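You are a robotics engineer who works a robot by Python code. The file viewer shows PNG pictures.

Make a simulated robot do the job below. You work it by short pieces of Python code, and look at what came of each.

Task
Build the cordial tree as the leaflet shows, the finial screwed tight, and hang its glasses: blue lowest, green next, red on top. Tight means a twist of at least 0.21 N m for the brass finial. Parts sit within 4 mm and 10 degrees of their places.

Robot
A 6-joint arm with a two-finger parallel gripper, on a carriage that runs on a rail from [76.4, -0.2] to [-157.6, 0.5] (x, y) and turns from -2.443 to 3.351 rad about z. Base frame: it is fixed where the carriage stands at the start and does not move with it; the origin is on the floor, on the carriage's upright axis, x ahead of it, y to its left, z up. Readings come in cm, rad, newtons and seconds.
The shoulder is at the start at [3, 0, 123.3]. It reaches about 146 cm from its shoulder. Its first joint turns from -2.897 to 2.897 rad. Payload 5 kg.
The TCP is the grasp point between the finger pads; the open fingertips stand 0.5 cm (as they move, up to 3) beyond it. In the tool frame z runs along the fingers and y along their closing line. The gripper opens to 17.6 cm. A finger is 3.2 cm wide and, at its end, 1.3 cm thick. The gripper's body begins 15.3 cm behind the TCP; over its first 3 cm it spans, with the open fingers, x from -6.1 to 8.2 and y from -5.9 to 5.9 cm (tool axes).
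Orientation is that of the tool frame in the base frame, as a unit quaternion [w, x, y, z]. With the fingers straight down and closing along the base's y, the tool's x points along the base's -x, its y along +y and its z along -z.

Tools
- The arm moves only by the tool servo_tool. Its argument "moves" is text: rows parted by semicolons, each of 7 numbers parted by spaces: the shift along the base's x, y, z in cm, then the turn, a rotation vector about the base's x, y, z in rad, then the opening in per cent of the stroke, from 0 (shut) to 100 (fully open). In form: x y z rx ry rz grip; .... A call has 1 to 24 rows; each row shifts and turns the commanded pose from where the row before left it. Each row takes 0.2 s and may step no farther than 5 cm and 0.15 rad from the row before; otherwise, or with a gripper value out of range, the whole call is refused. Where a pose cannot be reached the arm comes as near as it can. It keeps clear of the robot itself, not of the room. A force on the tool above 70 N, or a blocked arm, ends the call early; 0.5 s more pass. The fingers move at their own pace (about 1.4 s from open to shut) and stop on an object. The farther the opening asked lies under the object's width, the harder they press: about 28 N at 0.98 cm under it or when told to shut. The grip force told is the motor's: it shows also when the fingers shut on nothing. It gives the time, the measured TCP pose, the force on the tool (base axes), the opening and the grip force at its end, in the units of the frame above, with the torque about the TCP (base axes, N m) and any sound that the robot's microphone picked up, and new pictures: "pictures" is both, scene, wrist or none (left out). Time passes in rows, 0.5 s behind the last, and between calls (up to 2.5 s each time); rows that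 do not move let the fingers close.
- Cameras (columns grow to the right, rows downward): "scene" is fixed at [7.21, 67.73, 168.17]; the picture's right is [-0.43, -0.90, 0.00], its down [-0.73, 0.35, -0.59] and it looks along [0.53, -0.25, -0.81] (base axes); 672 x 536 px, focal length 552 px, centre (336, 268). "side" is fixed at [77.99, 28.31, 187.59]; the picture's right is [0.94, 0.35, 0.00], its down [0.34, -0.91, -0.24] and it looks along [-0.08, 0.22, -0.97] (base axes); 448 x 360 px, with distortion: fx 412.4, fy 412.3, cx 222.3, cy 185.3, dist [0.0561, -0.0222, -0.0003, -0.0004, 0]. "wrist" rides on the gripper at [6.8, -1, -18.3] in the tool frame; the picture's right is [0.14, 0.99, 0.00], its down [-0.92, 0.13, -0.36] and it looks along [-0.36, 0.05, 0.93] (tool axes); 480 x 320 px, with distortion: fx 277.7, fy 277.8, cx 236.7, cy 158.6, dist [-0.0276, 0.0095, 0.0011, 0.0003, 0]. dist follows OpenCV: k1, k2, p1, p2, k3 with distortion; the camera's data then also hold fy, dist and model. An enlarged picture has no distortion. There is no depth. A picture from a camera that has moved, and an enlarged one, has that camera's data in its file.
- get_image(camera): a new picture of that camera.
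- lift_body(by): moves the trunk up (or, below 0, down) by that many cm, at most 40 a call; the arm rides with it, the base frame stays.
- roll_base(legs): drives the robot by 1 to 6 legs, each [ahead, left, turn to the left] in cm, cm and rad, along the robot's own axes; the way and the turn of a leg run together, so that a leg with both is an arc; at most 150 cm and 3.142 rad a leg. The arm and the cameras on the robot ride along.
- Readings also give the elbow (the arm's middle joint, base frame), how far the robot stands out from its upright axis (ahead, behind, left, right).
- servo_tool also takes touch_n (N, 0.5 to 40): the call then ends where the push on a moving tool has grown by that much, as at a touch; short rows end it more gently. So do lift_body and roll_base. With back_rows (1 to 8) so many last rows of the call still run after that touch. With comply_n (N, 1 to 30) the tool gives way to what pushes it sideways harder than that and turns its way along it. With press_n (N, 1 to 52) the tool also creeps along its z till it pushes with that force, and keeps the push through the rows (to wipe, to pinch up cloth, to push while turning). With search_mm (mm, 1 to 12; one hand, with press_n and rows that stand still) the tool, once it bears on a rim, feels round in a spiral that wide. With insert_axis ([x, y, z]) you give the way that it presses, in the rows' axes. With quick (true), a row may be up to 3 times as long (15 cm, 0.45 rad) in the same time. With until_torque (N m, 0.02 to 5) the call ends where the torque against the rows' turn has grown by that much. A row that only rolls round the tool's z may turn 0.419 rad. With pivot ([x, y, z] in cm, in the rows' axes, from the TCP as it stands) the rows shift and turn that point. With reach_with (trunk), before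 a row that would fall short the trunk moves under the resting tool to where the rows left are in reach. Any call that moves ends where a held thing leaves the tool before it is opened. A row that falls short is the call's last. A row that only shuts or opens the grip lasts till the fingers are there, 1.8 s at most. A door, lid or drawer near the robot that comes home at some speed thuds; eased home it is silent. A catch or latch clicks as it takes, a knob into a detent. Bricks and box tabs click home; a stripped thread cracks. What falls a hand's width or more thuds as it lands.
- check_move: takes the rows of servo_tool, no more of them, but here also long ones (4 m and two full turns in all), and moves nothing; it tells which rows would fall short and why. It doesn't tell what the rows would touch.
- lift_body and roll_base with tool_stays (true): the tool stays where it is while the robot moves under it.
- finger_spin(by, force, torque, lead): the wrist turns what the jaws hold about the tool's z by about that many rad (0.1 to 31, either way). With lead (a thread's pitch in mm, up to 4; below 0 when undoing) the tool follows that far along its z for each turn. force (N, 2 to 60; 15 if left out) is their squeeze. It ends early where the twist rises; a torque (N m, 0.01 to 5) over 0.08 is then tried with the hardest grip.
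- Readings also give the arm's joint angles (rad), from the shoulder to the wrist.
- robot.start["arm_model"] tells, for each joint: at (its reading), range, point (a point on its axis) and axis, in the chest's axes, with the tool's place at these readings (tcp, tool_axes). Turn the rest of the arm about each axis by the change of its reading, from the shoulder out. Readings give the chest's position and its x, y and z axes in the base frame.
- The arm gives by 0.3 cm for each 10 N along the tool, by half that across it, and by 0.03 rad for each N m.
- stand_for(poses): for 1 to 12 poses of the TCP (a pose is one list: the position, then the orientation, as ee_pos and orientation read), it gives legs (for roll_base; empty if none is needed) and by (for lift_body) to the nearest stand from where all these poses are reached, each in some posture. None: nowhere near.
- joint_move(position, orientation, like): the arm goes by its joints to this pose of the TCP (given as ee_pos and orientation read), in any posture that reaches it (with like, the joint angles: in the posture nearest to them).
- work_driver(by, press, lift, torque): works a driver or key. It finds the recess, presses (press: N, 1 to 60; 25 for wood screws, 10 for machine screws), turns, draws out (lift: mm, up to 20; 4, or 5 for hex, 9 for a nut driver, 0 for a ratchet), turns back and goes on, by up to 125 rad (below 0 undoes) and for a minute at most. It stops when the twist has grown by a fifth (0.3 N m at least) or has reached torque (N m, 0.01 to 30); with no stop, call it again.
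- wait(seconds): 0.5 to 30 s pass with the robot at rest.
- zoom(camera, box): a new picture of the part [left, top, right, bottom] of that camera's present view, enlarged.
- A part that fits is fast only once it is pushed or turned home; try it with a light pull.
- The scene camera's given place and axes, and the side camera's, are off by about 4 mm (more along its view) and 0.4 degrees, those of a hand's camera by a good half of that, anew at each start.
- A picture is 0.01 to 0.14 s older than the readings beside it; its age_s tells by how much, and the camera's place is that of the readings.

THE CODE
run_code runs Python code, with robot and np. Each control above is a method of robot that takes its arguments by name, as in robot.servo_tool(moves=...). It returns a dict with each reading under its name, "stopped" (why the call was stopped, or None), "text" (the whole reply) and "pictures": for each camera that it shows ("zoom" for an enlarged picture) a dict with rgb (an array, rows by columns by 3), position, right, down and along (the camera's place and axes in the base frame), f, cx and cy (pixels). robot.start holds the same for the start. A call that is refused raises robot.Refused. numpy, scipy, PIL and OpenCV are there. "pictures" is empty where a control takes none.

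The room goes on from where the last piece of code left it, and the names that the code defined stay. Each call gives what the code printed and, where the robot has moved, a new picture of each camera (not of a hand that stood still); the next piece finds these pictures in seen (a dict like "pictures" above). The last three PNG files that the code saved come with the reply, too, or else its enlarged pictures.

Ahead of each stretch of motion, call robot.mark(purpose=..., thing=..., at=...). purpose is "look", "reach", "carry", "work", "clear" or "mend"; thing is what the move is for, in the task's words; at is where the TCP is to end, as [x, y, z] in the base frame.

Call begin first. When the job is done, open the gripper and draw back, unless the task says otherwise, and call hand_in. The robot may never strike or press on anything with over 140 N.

Request:
begin()

```text
The code runs in /workdir/runs/start0.
clock: 0.0
ee_pos: [78.84, 27.62, 115.67]
orientation: [0.0, 0.0, 1.0, 0.0]
force: [-0.6, -0.3, -0.5]
ft_torque: [-0.02, 0.01, 0.0]
finger_gap: 17.62
finger_force: 0.1
joint angles: [-0.351, 0.607, 0.0, 1.618, 0.0, 0.916, 0.351]
elbow: [41.15, 13.79, 174.2]
trunk travel left (down, up): [-20.0, 15.0]
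robot x, y, heading: [-0.01, 0.13, -0.001]
stands out: [99.5, 180.6, 39.7, 24.7]
chest position: [-0.09, 0.1, 123.3]
chest axes: [[1.0, 0.0, 0.0], [0.0, 1.0, 0.0], [0.0, 0.0, 1.0]]
at 0 s; pictures: scene, wrist, side
```

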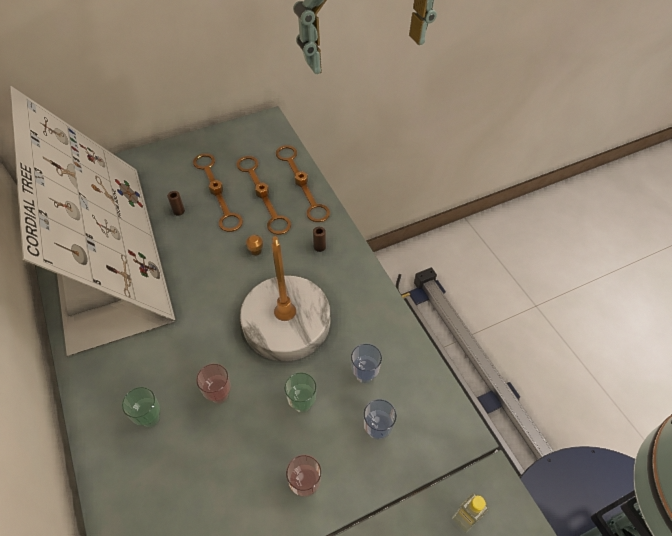

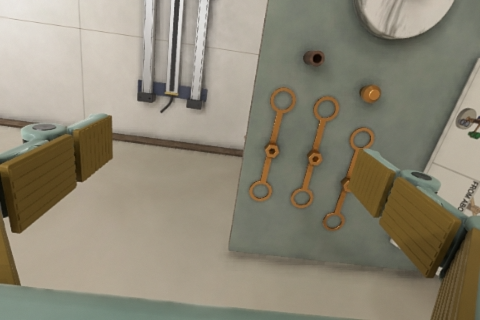

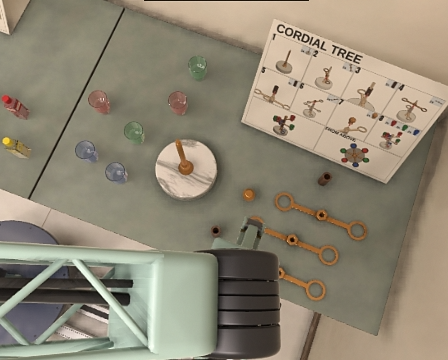

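```python
from PIL import Image
print(robot.start.keys())
print(robot.start['arm_model'])
def save(p,name):
    Image.fromarray(np.asarray(p['rgb']).astype(np.uint8)).save(name)
r=robot.zoom(camera='side',box=[235,10,448,190]); print(r['text']); save(r['pictures']['zoom'],'a.png')
print({k:v for k,v in r['pictures']['zoom'].items() if k!='rgb'}, r['pictures']['zoom']['rgb'].shape)
r=robot.zoom(camera='scene',box=[0,80,200,330]); save(r['pictures']['zoom'],'b.png')
```

```text
dict_keys(['stopped', 'text', 'clock', 'ee_pos', 'orientation', 'force', 'ft_torque', 'finger_gap', 'finger_force', 'joint angles', 'elbow', 'trunk travel left (down, up)', 'robot x, y, heading', 'stands out', 'chest position', 'chest axes', 'pictures', 'arm_model'])
{'at': [-0.35029, 0.60755, 0.0, 1.61775, 0.0, 0.9163, 0.35029], 'range': [[-2.86234, 2.86234], [-1.46608, 2.05949], [0.0, 0.0], [0.03491, 2.56563], [-2.86234, 2.86234], [-2.00713, 2.00713], [-3.00197, 3.00197]], 'point': [[3.0, 0.0, -17.8], [3.0, 0.0, 0.0], [13.45, 3.82, 16.0], [41.3, 13.99, 50.77], [55.09, 19.03, 45.18], [78.93, 27.73, 25.7], [78.93, 27.73, 18.7]], 'axis': [[0.0, 0.0, -1.0], [-0.3431, 0.9393, 0.0], [0.0, 0.0, 0.0], [-0.3431, 0.9393, 0.0], [0.7452, 0.2722, -0.6088], [-0.3431, 0.9393, 0.0], [0.0, 0.0, -1.0]], 'slides': [False, False, False, False, False, False, False], 'tcp': [78.93, 27.73, -7.6], 'tool_axes': [[-1.0, 0.0, 0.0], [0.0, 1.0, 0.0], [0.0, 0.0, -1.0]]}
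2.01 times; it has an f, cx and cy of its own
{'position': array([ 77.99,  28.31, 187.59]), 'right': array([0.9352, 0.3542, 0.    ]), 'down': array([ 0.3441, -0.9085, -0.2371]), 'along': array([-0.084 ,  0.2217, -0.9715]), 'f': 828.4, 'cx': -11.8, 'cy': 348.8, 'age_s': 0.052} (358, 448, 3)
at 0 s; pictures: a.png, b.png
```

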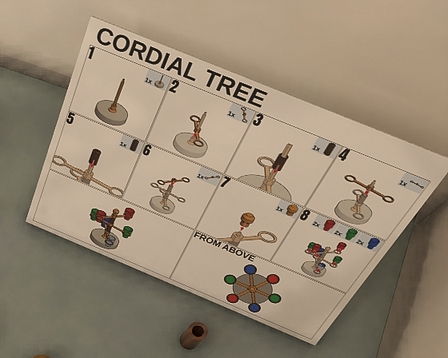

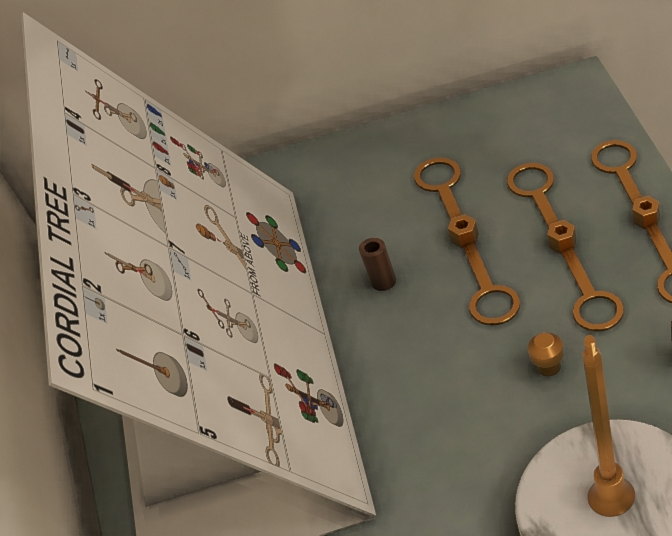

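```python
def Z(cam,box,name=None,scale=1):
    r=robot.zoom(camera=cam,box=[float(b) for b in box]); p=r['pictures']['zoom']
    if name:
        im=Image.fromarray(np.asarray(p['rgb']).astype(np.uint8))
        if scale!=1: im=im.resize((int(im.width*scale),int(im.height*scale)),Image.LANCZOS)
        im.save(name)
    return p
p=Z('side',[255,25,345,100],'a.png',2)
p=Z('side',[335,55,425,130],'b.png',2)
p=Z('side',[315,110,405,185],'c.png',2)
```

```text
at 0 s; pictures: a.png, b.png, c.png
```

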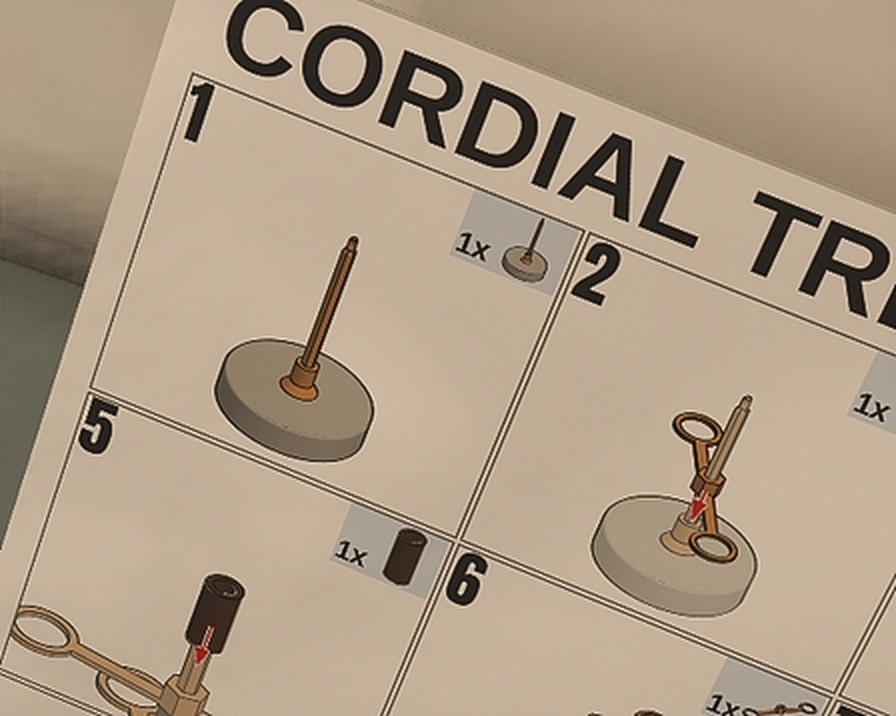

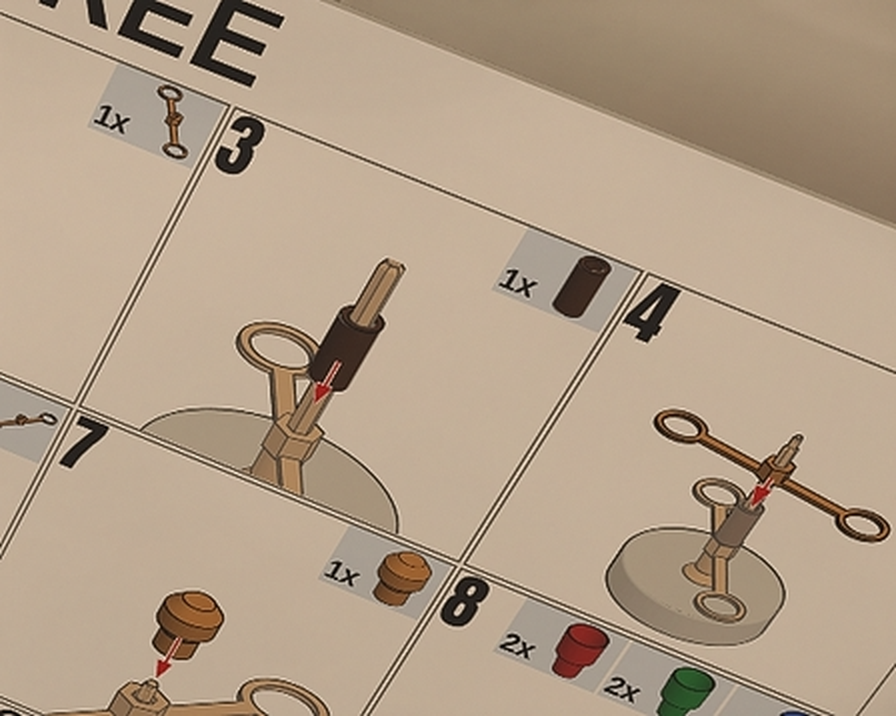

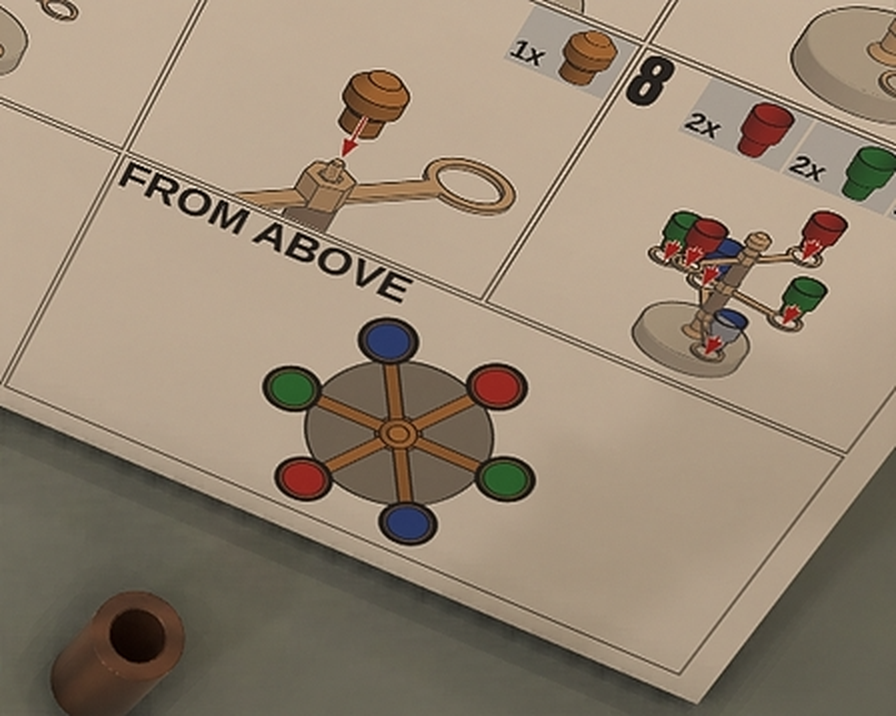

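```python
p=Z('side',[245,75,335,150],'a.png',2)
p=Z('scene',[20,90,130,200],'b.png',1.5)
p=Z('scene',[50,190,170,300],'c.png',1.5)
```

```text
at 0 s; pictures: a.png, b.png, c.png
```

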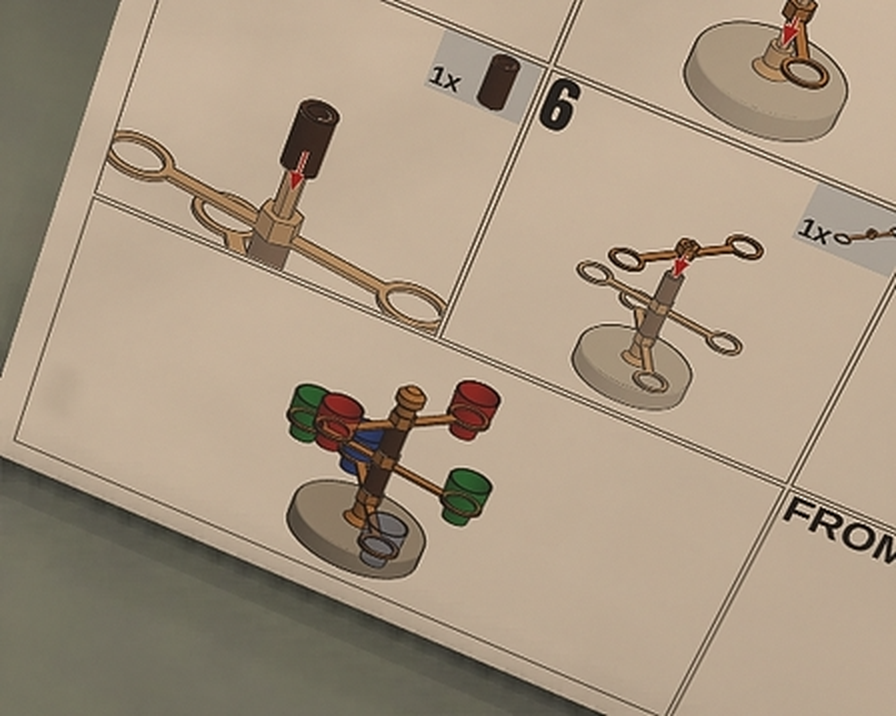

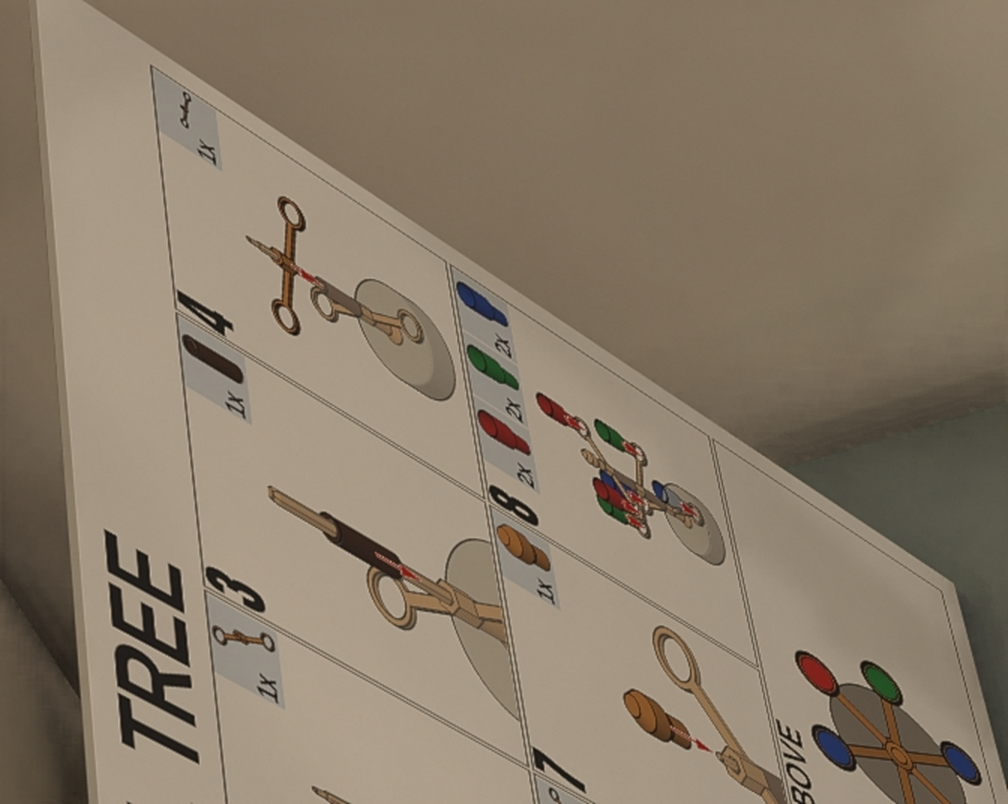

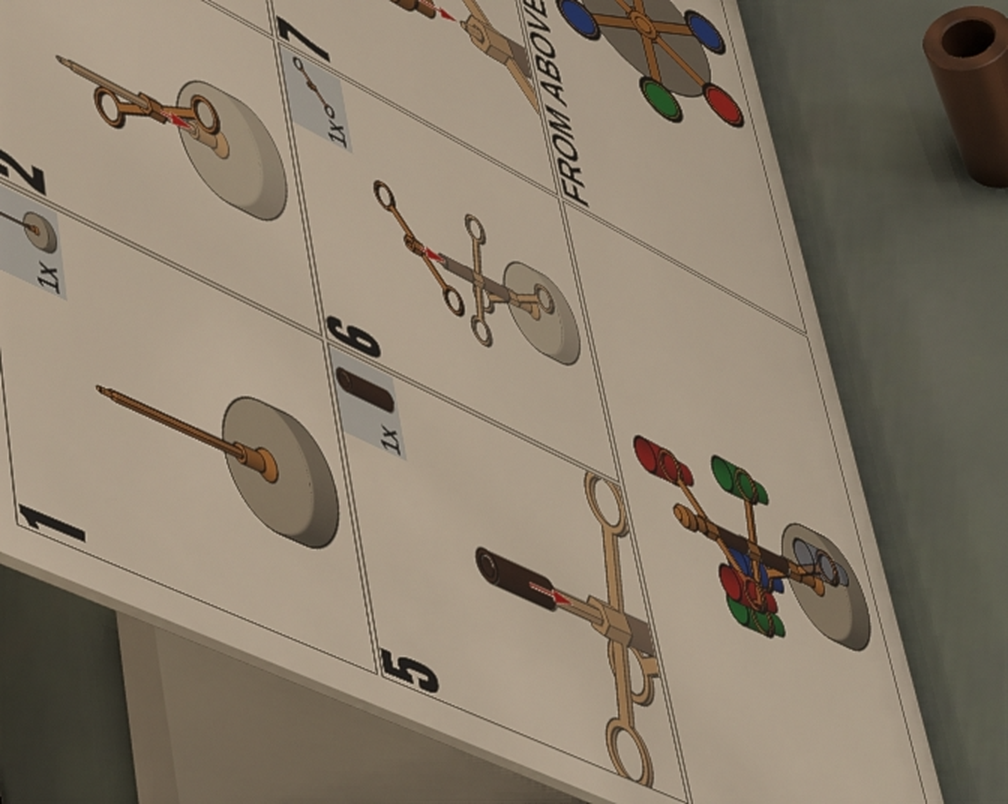

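```python
P={}
P['sc_post']=Z('scene',[225,225,365,337],'a.png',1.5)
P['si_post']=Z('side',[148,130,223,205],'b.png',2)
P['sc_arms']=Z('scene',[180,130,345,260],'c.png',1.5)
for k,p in P.items(): print(k,p['f'],p['cx'],p['cy'],p['rgb'].shape)
```

```text
sc_post 2642.0 532.2 205.8 (536, 672, 3)
si_post 1972.2 399.4 264.1 (358, 448, 3)
sc_arms 2248.4 635.3 565.3 (536, 672, 3)
at 0 s; pictures: a.png, b.png, c.png
```

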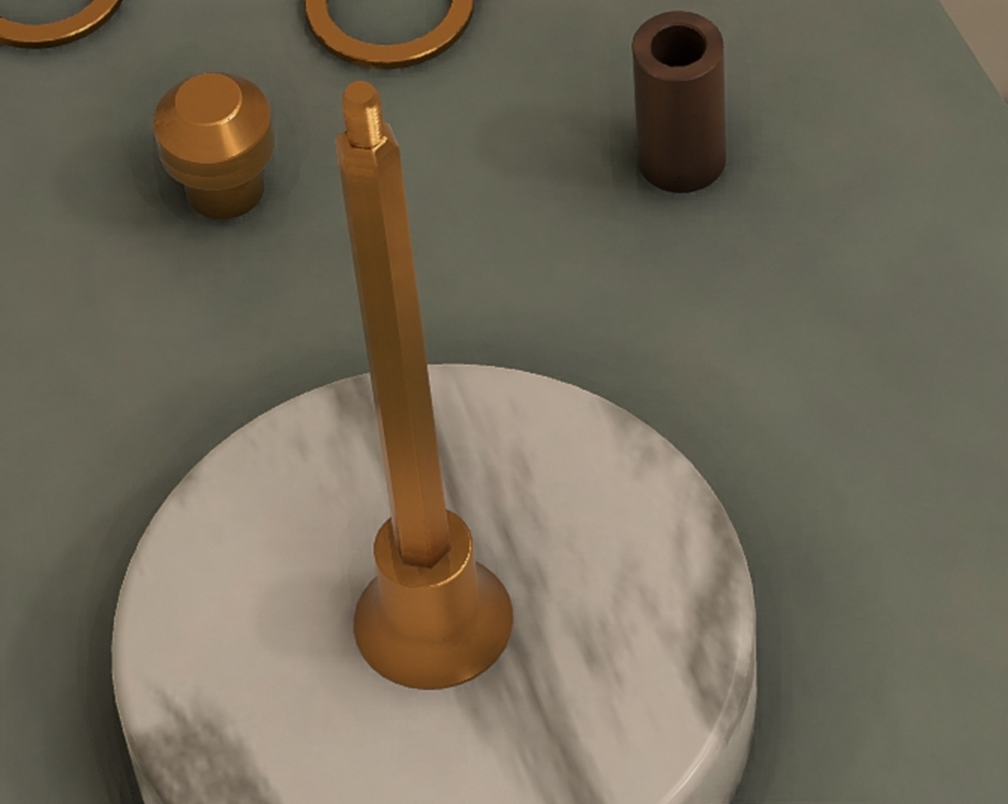

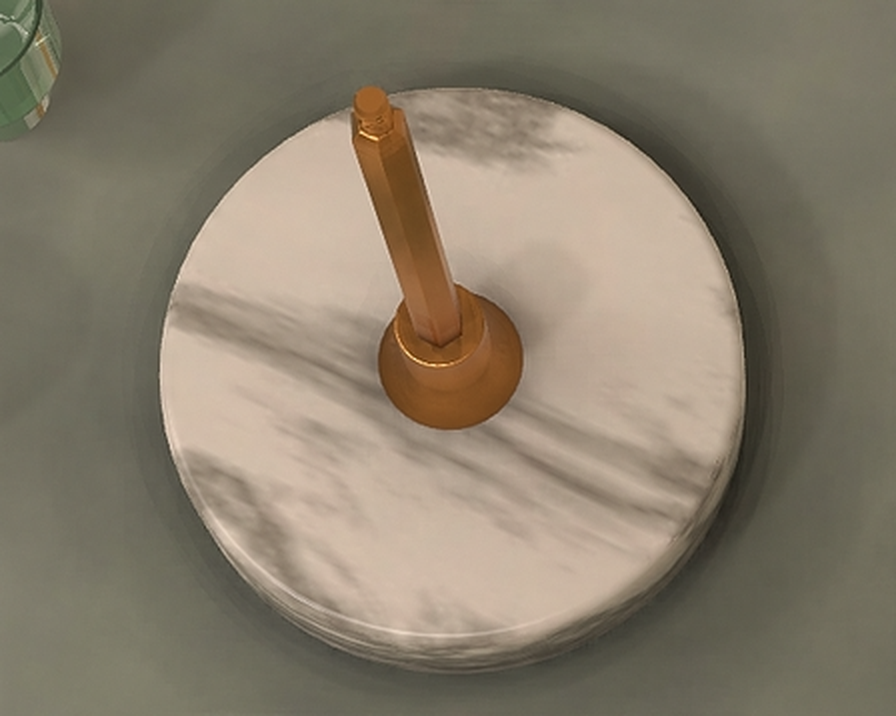

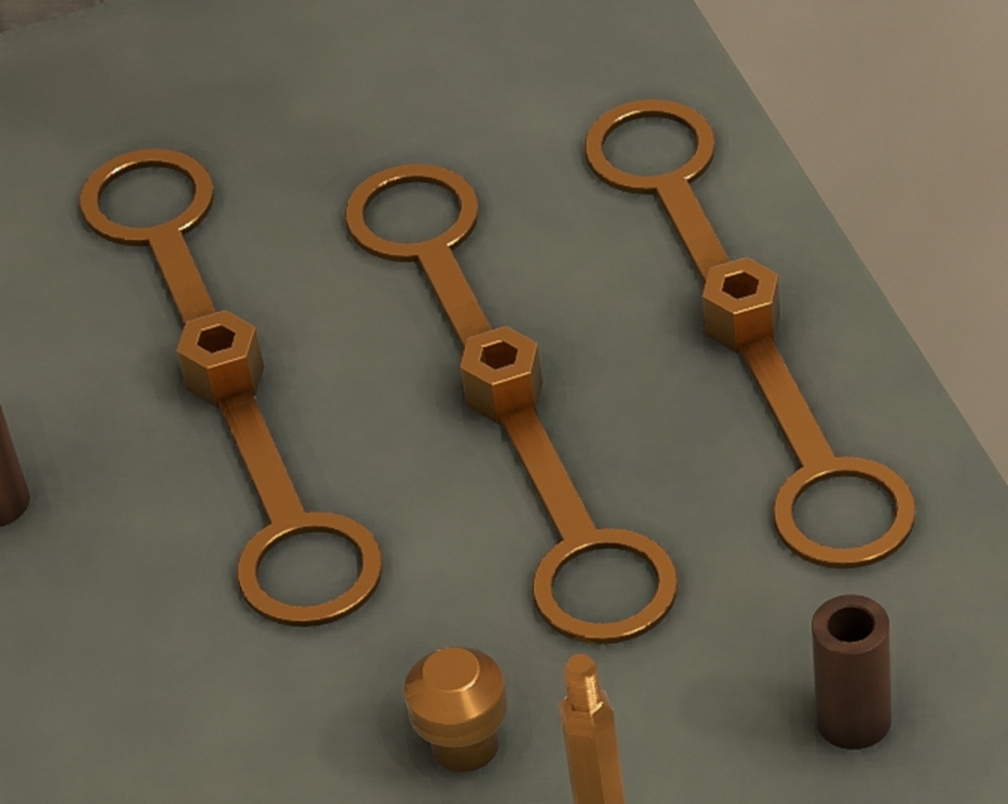

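```python
P['sc_hubs']=Z('scene',[200,145,312,234],'a.png',2)
P['si_arms']=Z('side',[270,180,378,266],'b.png',2.5)
P['wr_arms']=Z('wrist',[235,80,385,240],'c.png',2.5)
for k,p in P.items(): print(k,p['f'],p['cx'],p['cy'],p['rgb'].shape)
```

```text
sc_post 2642.0 532.2 205.8 (536, 672, 3)
si_post 1972.2 399.4 264.1 (358, 448, 3)
sc_arms 2248.4 635.3 565.3 (536, 672, 3)
sc_hubs 3312.4 816.0 739.0 (536, 672, 3)
si_arms 1722.3 -198.3 22.1 (358, 448, 3)
wr_arms 550.6 93.3 157.4 (320, 480, 3)
at 0 s; pictures: a.png, b.png, c.png
```

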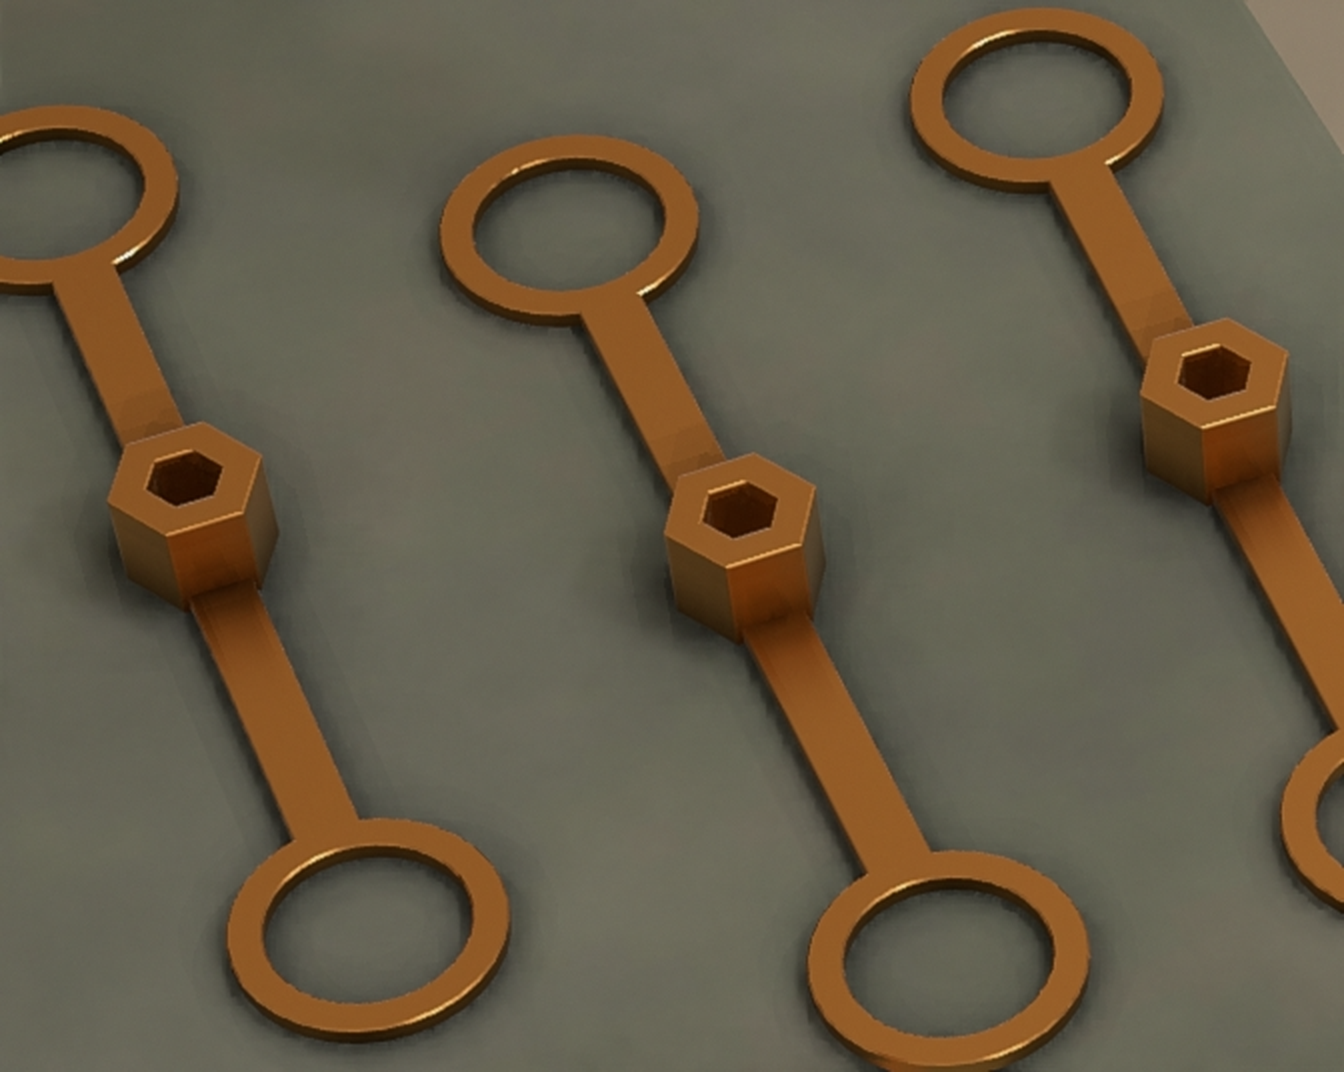

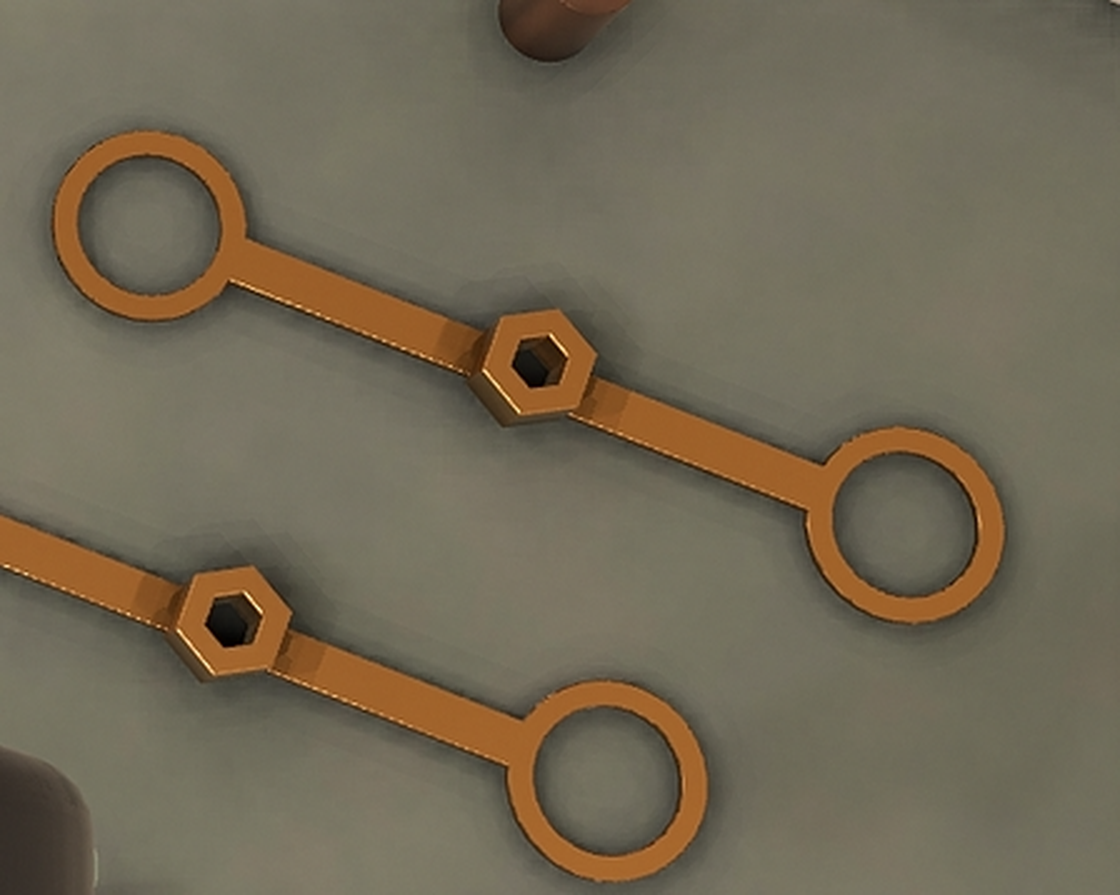

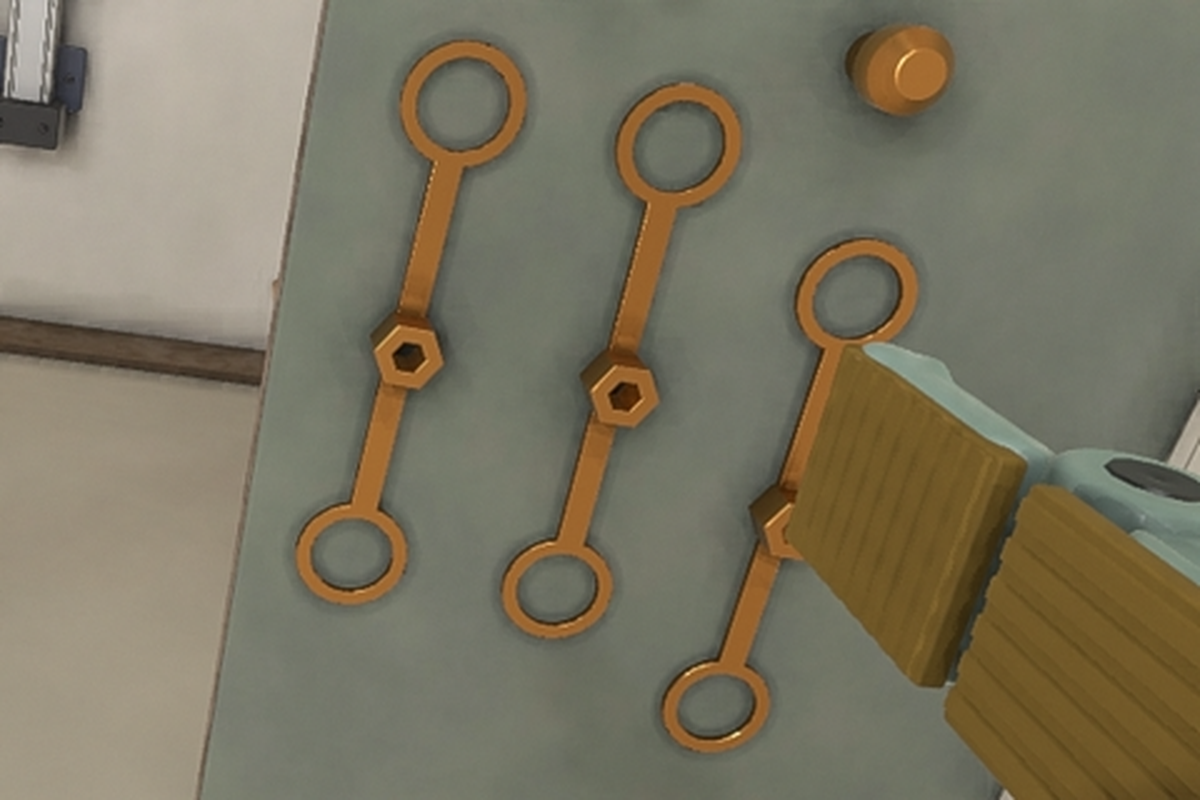

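```python
import cv2, scipy
from scipy.spatial.transform import Rotation as Rot
from scipy.optimize import least_squares
np.set_printoptions(precision=3,suppress=True,linewidth=160)
def cam(p):
    R=np.array([p['right'],p['down'],p['along']],float)
    U,_,V=np.linalg.svd(R); R=U@V
    return np.array(p['position'],float),R
def ray(p,uv,s=1):
    o,R=cam(p); u=(uv[0]+.5)/s-.5; v=(uv[1]+.5)/s-.5
    d=R.T@np.array([(u-p['cx'])/p['f'],(v-p['cy'])/p['f'],1]); return o,d/np.linalg.norm(d)
def proj(p,X,s=1):
    o,R=cam(p); q=(np.atleast_2d(X)-o)@R.T
    uv=q[:,:2]/q[:,2:]*p['f']+[p['cx'],p['cy']]
    return (uv+.5)*s-.5
def tri(rays):
    A=np.zeros((3,3));b=np.zeros(3)
    for o,d in rays:
        M=np.eye(3)-np.outer(d,d);A+=M;b+=M@o
    X=np.linalg.solve(A,b)
    return X,[round(float(np.linalg.norm(np.cross(X-o,d))),2) for o,d in rays]
def onz(p,uv,z,s=1):
    o,d=ray(p,uv,s); return o+d*(z-o[2])/d[2]
print('hub far(3)',tri([ray(P['sc_hubs'],(185,477),2),ray(P['si_arms'],(540,361),2.5)]))
print('hub mid(2)',tri([ray(P['sc_hubs'],(741,509),2),ray(P['si_arms'],(234,619),2.5),ray(P['wr_arms'],(624,397),2.5)]))
print('hub near(1)',tri([ray(P['sc_hubs'],(1214,372),2),ray(P['wr_arms'],(409,356),2.5)]))
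print('ring 3 near',tri([ray(P['sc_hubs'],(368,924),2),ray(P['si_arms'],(150,224),2.5),ray(P['wr_arms'],(857,293),2.5)]))
print('ring 3 far',tri([ray(P['sc_hubs'],(48,193),2),ray(P['si_arms'],(905,524),2.5),ray(P['wr_arms'],(716,706),2.5)]))
print('ring 2 far',tri([ray(P['sc_hubs'],(569,224),2),ray(P['si_arms'],(608,781),2.5),ray(P['wr_arms'],(557,588),2.5)]))
print('post tip',tri([ray(P['sc_post'],(360,95),1.5),ray(P['si_post'],(371,102),2)]))
print('post collar',tri([ray(P['sc_post'],(423,546),1.5),ray(P['si_post'],(440,325),2)]))
print('post foot',tri([ray(P['sc_post'],(433,622),1.5),ray(P['si_post'],(451,360),2)]))
print('finial top',tri([ray(P['sc_post'],(209,98),1.5),ray(P['wr_arms'],(921,73),2.5)]))
print({k:v for k,v in P['wr_arms'].items() if k!='rgb'})
P['si_glass']=Z('side',[65,45,225,190],'a.png',2.5)
P['sc_glass']=Z('scene',[110,330,410,510],'b.png',2)
P['si_mid']=Z('side',[200,160,340,250],'c.png',2.5)
```

```text
hub far(3) (array([95.723, 54.366, 81.707]), [0.08, 0.08])
hub mid(2) (array([90.463, 45.539, 81.665]), [0.2, 0.14, 0.31])
hub near(1) (array([89.663, 36.484, 82.011]), [0.23, 0.23])
ring 3 near (array([85.39 , 54.599, 79.973]), [0.28, 0.23, 0.46])
ring 3 far (array([105.63 ,  54.079,  79.925]), [0.27, 0.17, 0.39])
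ring 2 far (array([100.545,  45.354,  79.926]), [0.24, 0.18, 0.38])
post tip (array([ 58.337,  53.276, 103.991]), [0.09, 0.09])
post collar (array([58.347, 53.284, 86.593]), [0.09, 0.09])
post foot (array([58.328, 53.312, 83.113]), [0.09, 0.09])
finial top (array([75.88, 52.45, 83.86]), [0.27, 0.27])
{'position': array([ 72.04,  26.72, 134.16]), 'right': array([-0.138,  0.99 ,  0.001]), 'down': array([0.923, 0.129, 0.362]), 'along': array([ 0.359,  0.051, -0.932]), 'f': 550.6, 'cx': 93.3, 'cy': 157.4, 'age_s': 0.031}
at 0 s; pictures: a.png, b.png, c.png
```

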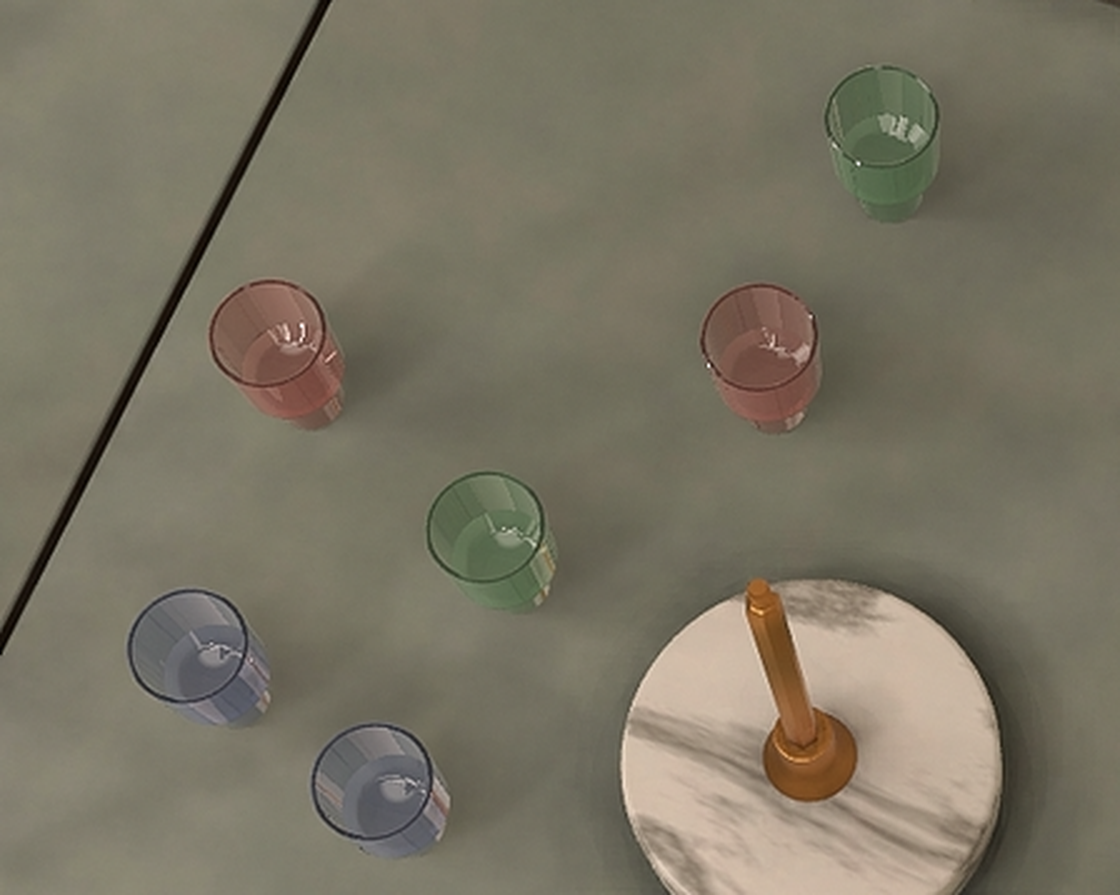

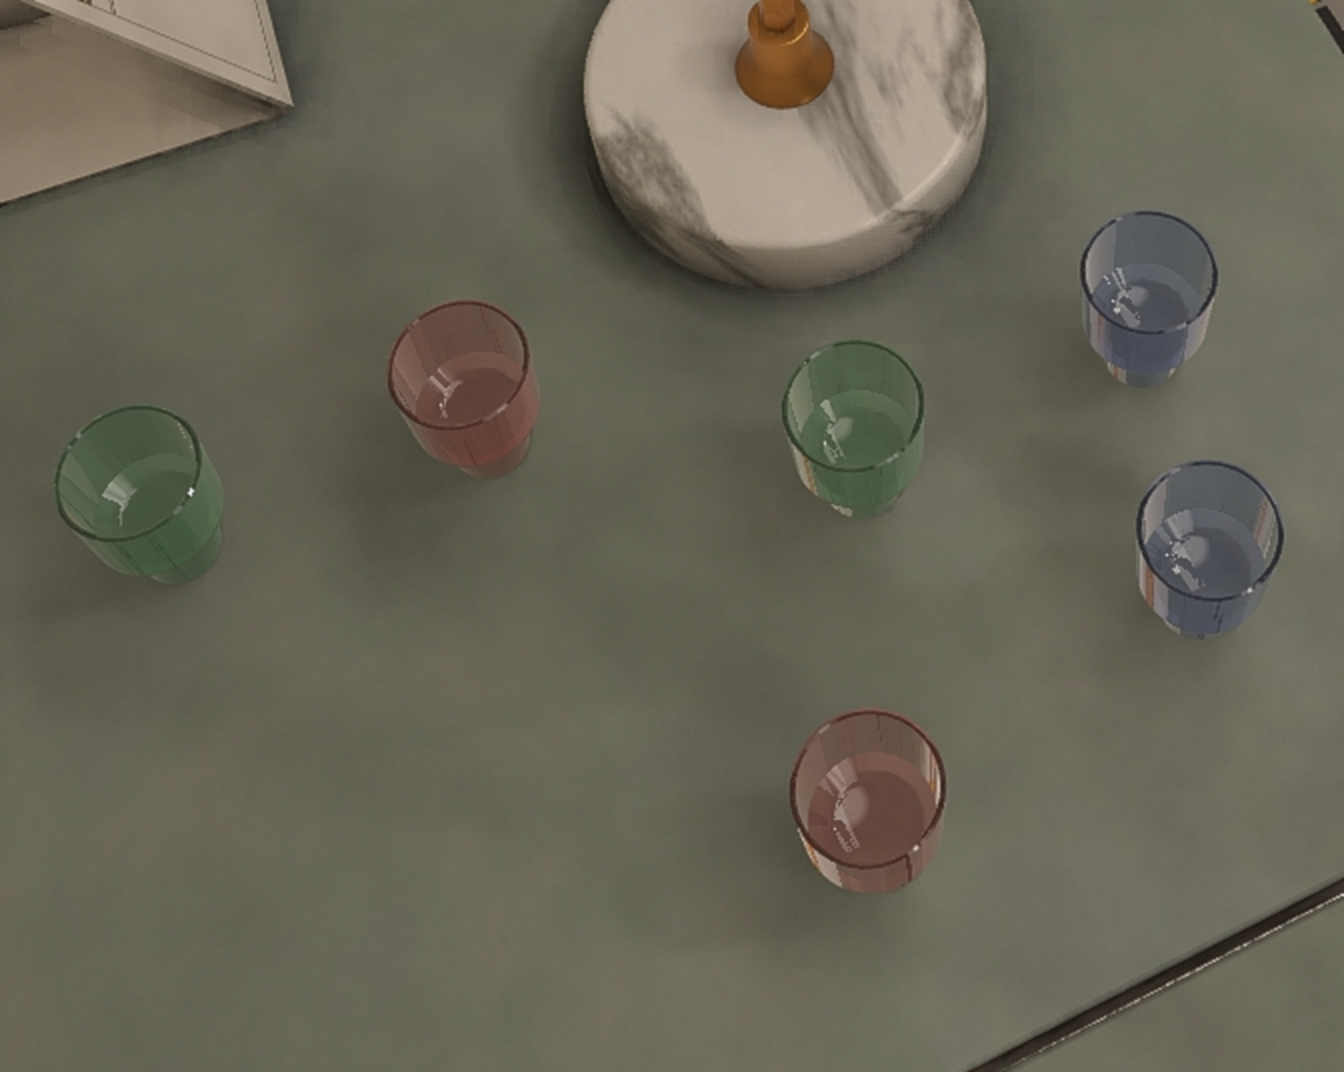

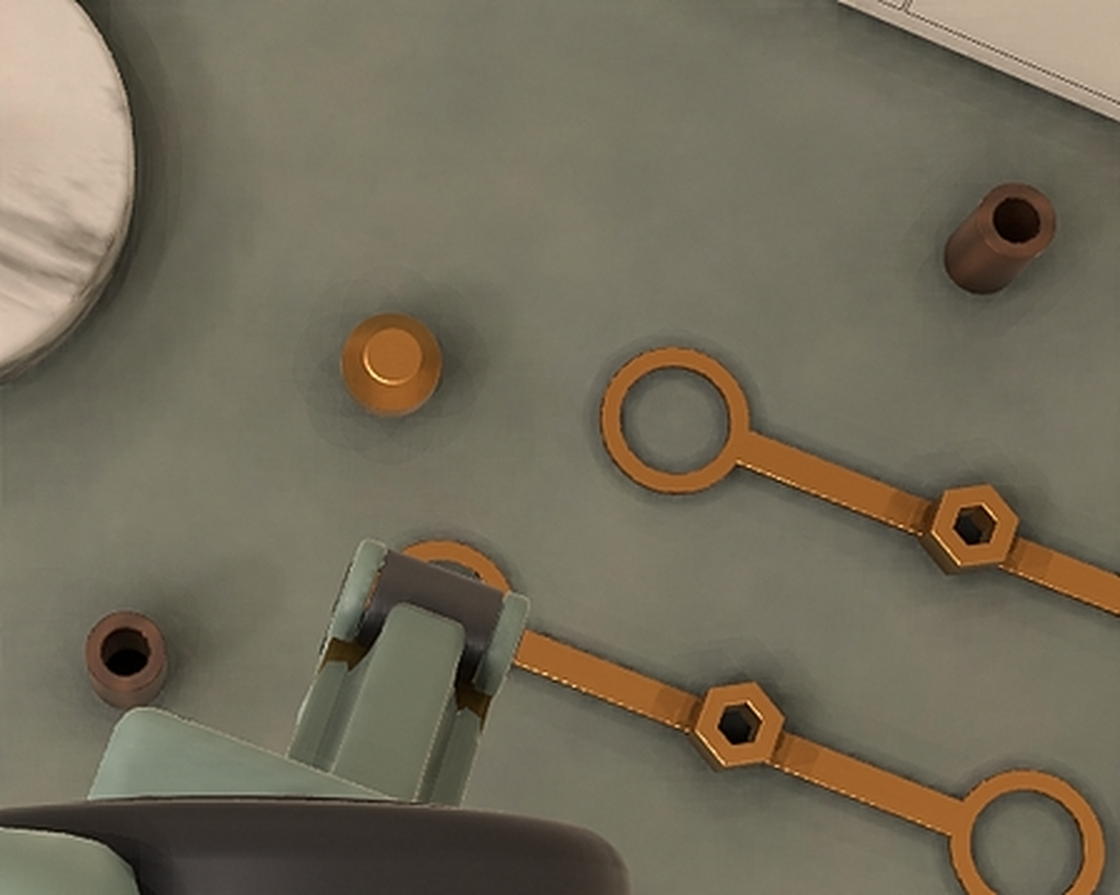

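```python
print({k:v for k,v in robot.start['pictures']['wrist'].items() if k!='rgb'})
print(robot.start['ee_pos'],robot.start['orientation'])
def crop(p,box,name,s=4):
    im=Image.fromarray(np.asarray(p['rgb']).astype(np.uint8)).crop(box)
    im=im.resize((im.width*s,im.height*s),Image.BICUBIC); im.save(name); return im
P['sc_post6']=Z('scene',[226,232,338,321])
P['si_post6']=Z('side',[146,130,220.6,189.6])
for k in ['sc_post6','si_post6']: p=P[k]; print(k,p['f'],p['cx'],p['cy'])
a=crop(P['sc_post6'],(250,10,370,130),'a.png',6)
b=crop(P['sc_post6'],(290,370,410,490),'b.png',6)
c=crop(P['si_post6'],(160,20,280,260),'c.png',5)
```

```text
{'position': array([ 72.04,  26.72, 134.16]), 'right': array([-0.138,  0.99 ,  0.001]), 'down': array([0.923, 0.129, 0.362]), 'along': array([ 0.359,  0.051, -0.932]), 'f': 277.7, 'cx': 236.7, 'cy': 158.6, 'fy': 277.8, 'dist': array([-0.028,  0.009,  0.001,  0.   ,  0.   ]), 'model': 'radial', 'age_s': 0.031}
[78.84, 27.62, 115.67] [0.0, 0.0, 1.0, 0.0]
sc_post6 3312.4 660.0 217.0
si_post6 2480.7 458.1 332.2
at 0 s; pictures: a.png, b.png, c.png
```

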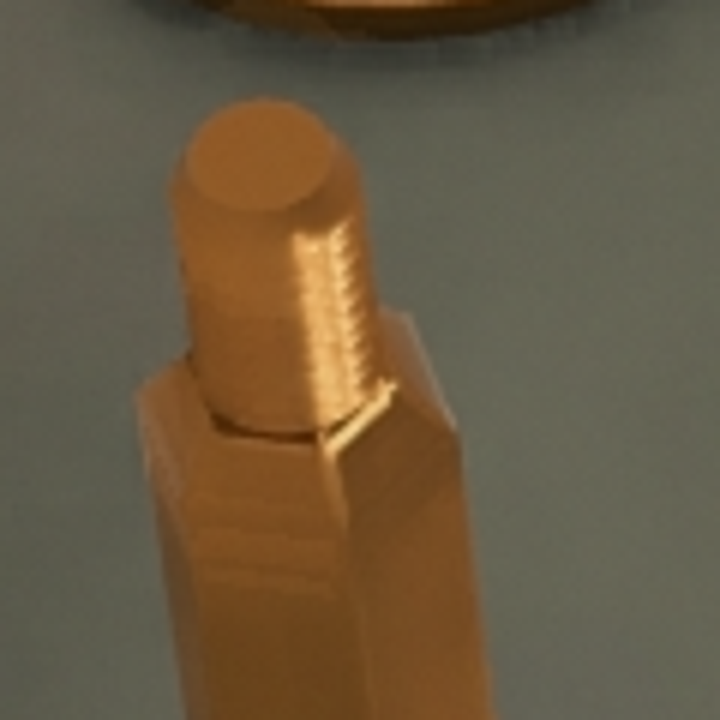

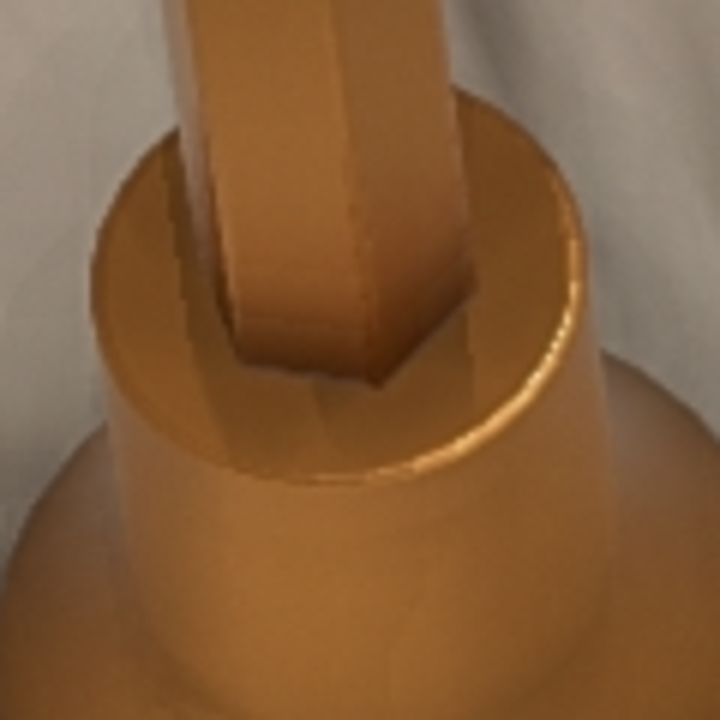

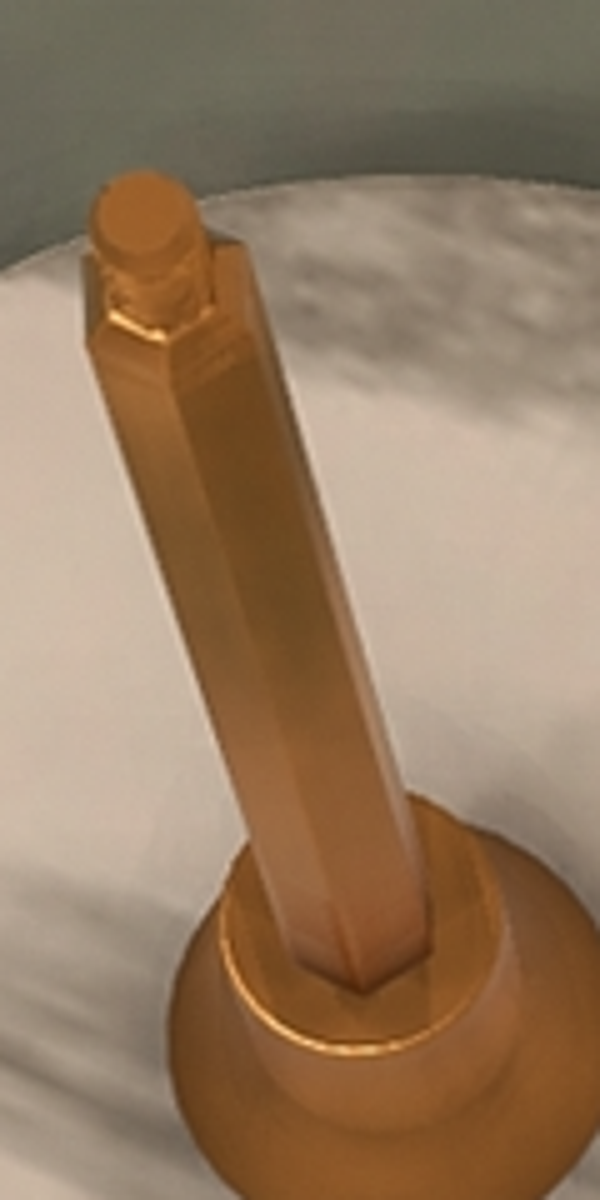

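```python
def cr(box,s,uv): return ((uv[0]+.5)/s-.5+box[0],(uv[1]+.5)/s-.5+box[1])
zc=86.6
pts=[onz(P['sc_post6'],cr((290,370),6,uv),zc) for uv in [(241,362),(378,387),(478,290)]]
for i in range(2):
    d=pts[i+1]-pts[i]; print('scene edge',np.linalg.norm(d),np.degrees(np.arctan2(d[1],d[0]))%60)
d=pts[2]-pts[0]; print('AF',np.linalg.norm(d),(np.degrees(np.arctan2(d[1],d[0])))%60)
pts=[onz(P['si_post6'],cr((160,20),5,uv),zc) for uv in [(297,962),(363,995),(432,951)]]
for i in range(2):
    d=pts[i+1]-pts[i]; print('side edge',np.linalg.norm(d),np.degrees(np.arctan2(d[1],d[0]))%60)
d=pts[2]-pts[0]; print('AF',np.linalg.norm(d),(np.degrees(np.arctan2(d[1],d[0])))%60)
# hub
zt=81.7
o=[onz(P['sc_hubs'],uv,zt,2) for uv in [(666,529),(679,474),(754,453),(816,488),(803,545),(727,568)]]
o=np.array(o); c=o.mean(0); print('hub R',np.linalg.norm(o-c,axis=1),np.degrees(np.arctan2((o-c)[:,1],(o-c)[:,0]))%60,c)
o=[onz(P['sc_hubs'],uv,zt,2) for uv in [(703,518),(709,491),(747,481),(778,500),(771,528),(733,538)]]
o=np.array(o); c=o.mean(0); print('hole R',np.linalg.norm(o-c,axis=1),np.degrees(np.arctan2((o-c)[:,1],(o-c)[:,0]))%60,c)
def zof(p,uv,xy,s=1):
    o,d=ray(p,uv,s); t=np.dot(np.array(xy)-o[:2],d[:2])/np.dot(d[:2],d[:2]); return (o+t*d)[2]
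v=onz(P['sc_hubs'],(727,568),zt,2); print('hub bottom z',zof(P['sc_hubs'],(738,642),v[:2],2))
# stud
print('stud top',zof(P['sc_post6'],cr((250,10),6,(260,154)),(58.34,53.28)),'stud root',zof(P['sc_post6'],cr((250,10),6,(286,358)),(58.34,53.28)))
o,_=cam(P['sc_post6']); dist=np.dot(np.array([58.34,53.28,103.5])-o,P['sc_post6']['along']); print('stud dia',195/6/3312*dist, 'flat',145/6/3312*dist)
# glasses
G={'g_far':((129,474),(883,116)),'r_mid':((459,364),(760,336)),'g_mid':((853,406),(486,527)),'b_1':((1148,272),(372,782)),'b_2':((1209,531),(188,646)),'r_2':((867,789),(268,333))}
for k,(a,b) in G.items(): print(k,tri([ray(P['sc_glass'],a,2),ray(P['si_glass'],b,2.5)]))
print('spacer1',tri([ray(P['sc_post'],(678,46),1.5),ray(P['si_mid'],(125,651),2.5)]))
print('finial',tri([ray(P['sc_post'],(209,98),1.5),ray(P['si_mid'],(393,355),2.5)]))
P['sc_sp2']=Z('scene',[150,150,262,239],'a.png',2)
P['sc_fin']=Z('scene',[228,200,340,289],'b.png',2)
P['sc_gl6']=Z('scene',[280,335,392,424],'c.png',2)
```

```text
scene edge 0.6878533663656163 52.36417453136646
scene edge 0.7203642688913368 55.11438235646163
AF 1.2024231180753497 24.545854139165627
side edge 0.6366399364954327 53.508975089483656
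side edge 0.6955913193119823 54.70311723734108
AF 1.1471346057516971 25.60492787750034
hub R [1.401 1.489 1.427 1.425 1.487 1.467] [24.99  27.731 29.287 26.456 27.568 29.208] [90.662 45.62  81.7  ]
hole R [0.69  0.757 0.715 0.706 0.756 0.721] [22.847 27.022 28.968 23.656 26.133 28.647] [90.667 45.631 81.7  ]
hub bottom z 79.78041735794015
stud top 104.13891314489436 stud root 102.7864474080104
stud dia 0.8154732201086955 flat 0.6063775226449274
g_far (array([50.949, 80.786, 86.303]), [0.07, 0.07])
r_mid (array([49.897, 69.141, 86.421]), [0.07, 0.07])
g_mid (array([42.391, 57.057, 86.292]), [0.08, 0.08])
b_1 (array([42.517, 45.206, 86.327]), [0.1, 0.1])
b_2 (array([32.913, 47.852, 86.25 ]), [0.08, 0.08])
r_2 (array([30.075, 61.89 , 86.233]), [0.09, 0.09])
spacer1 (array([71.628, 40.44 , 84.632]), [0.07, 0.07])
finial (array([76.212, 52.517, 83.702]), [0.08, 0.08])
at 0 s; pictures: a.png, b.png, c.png
```

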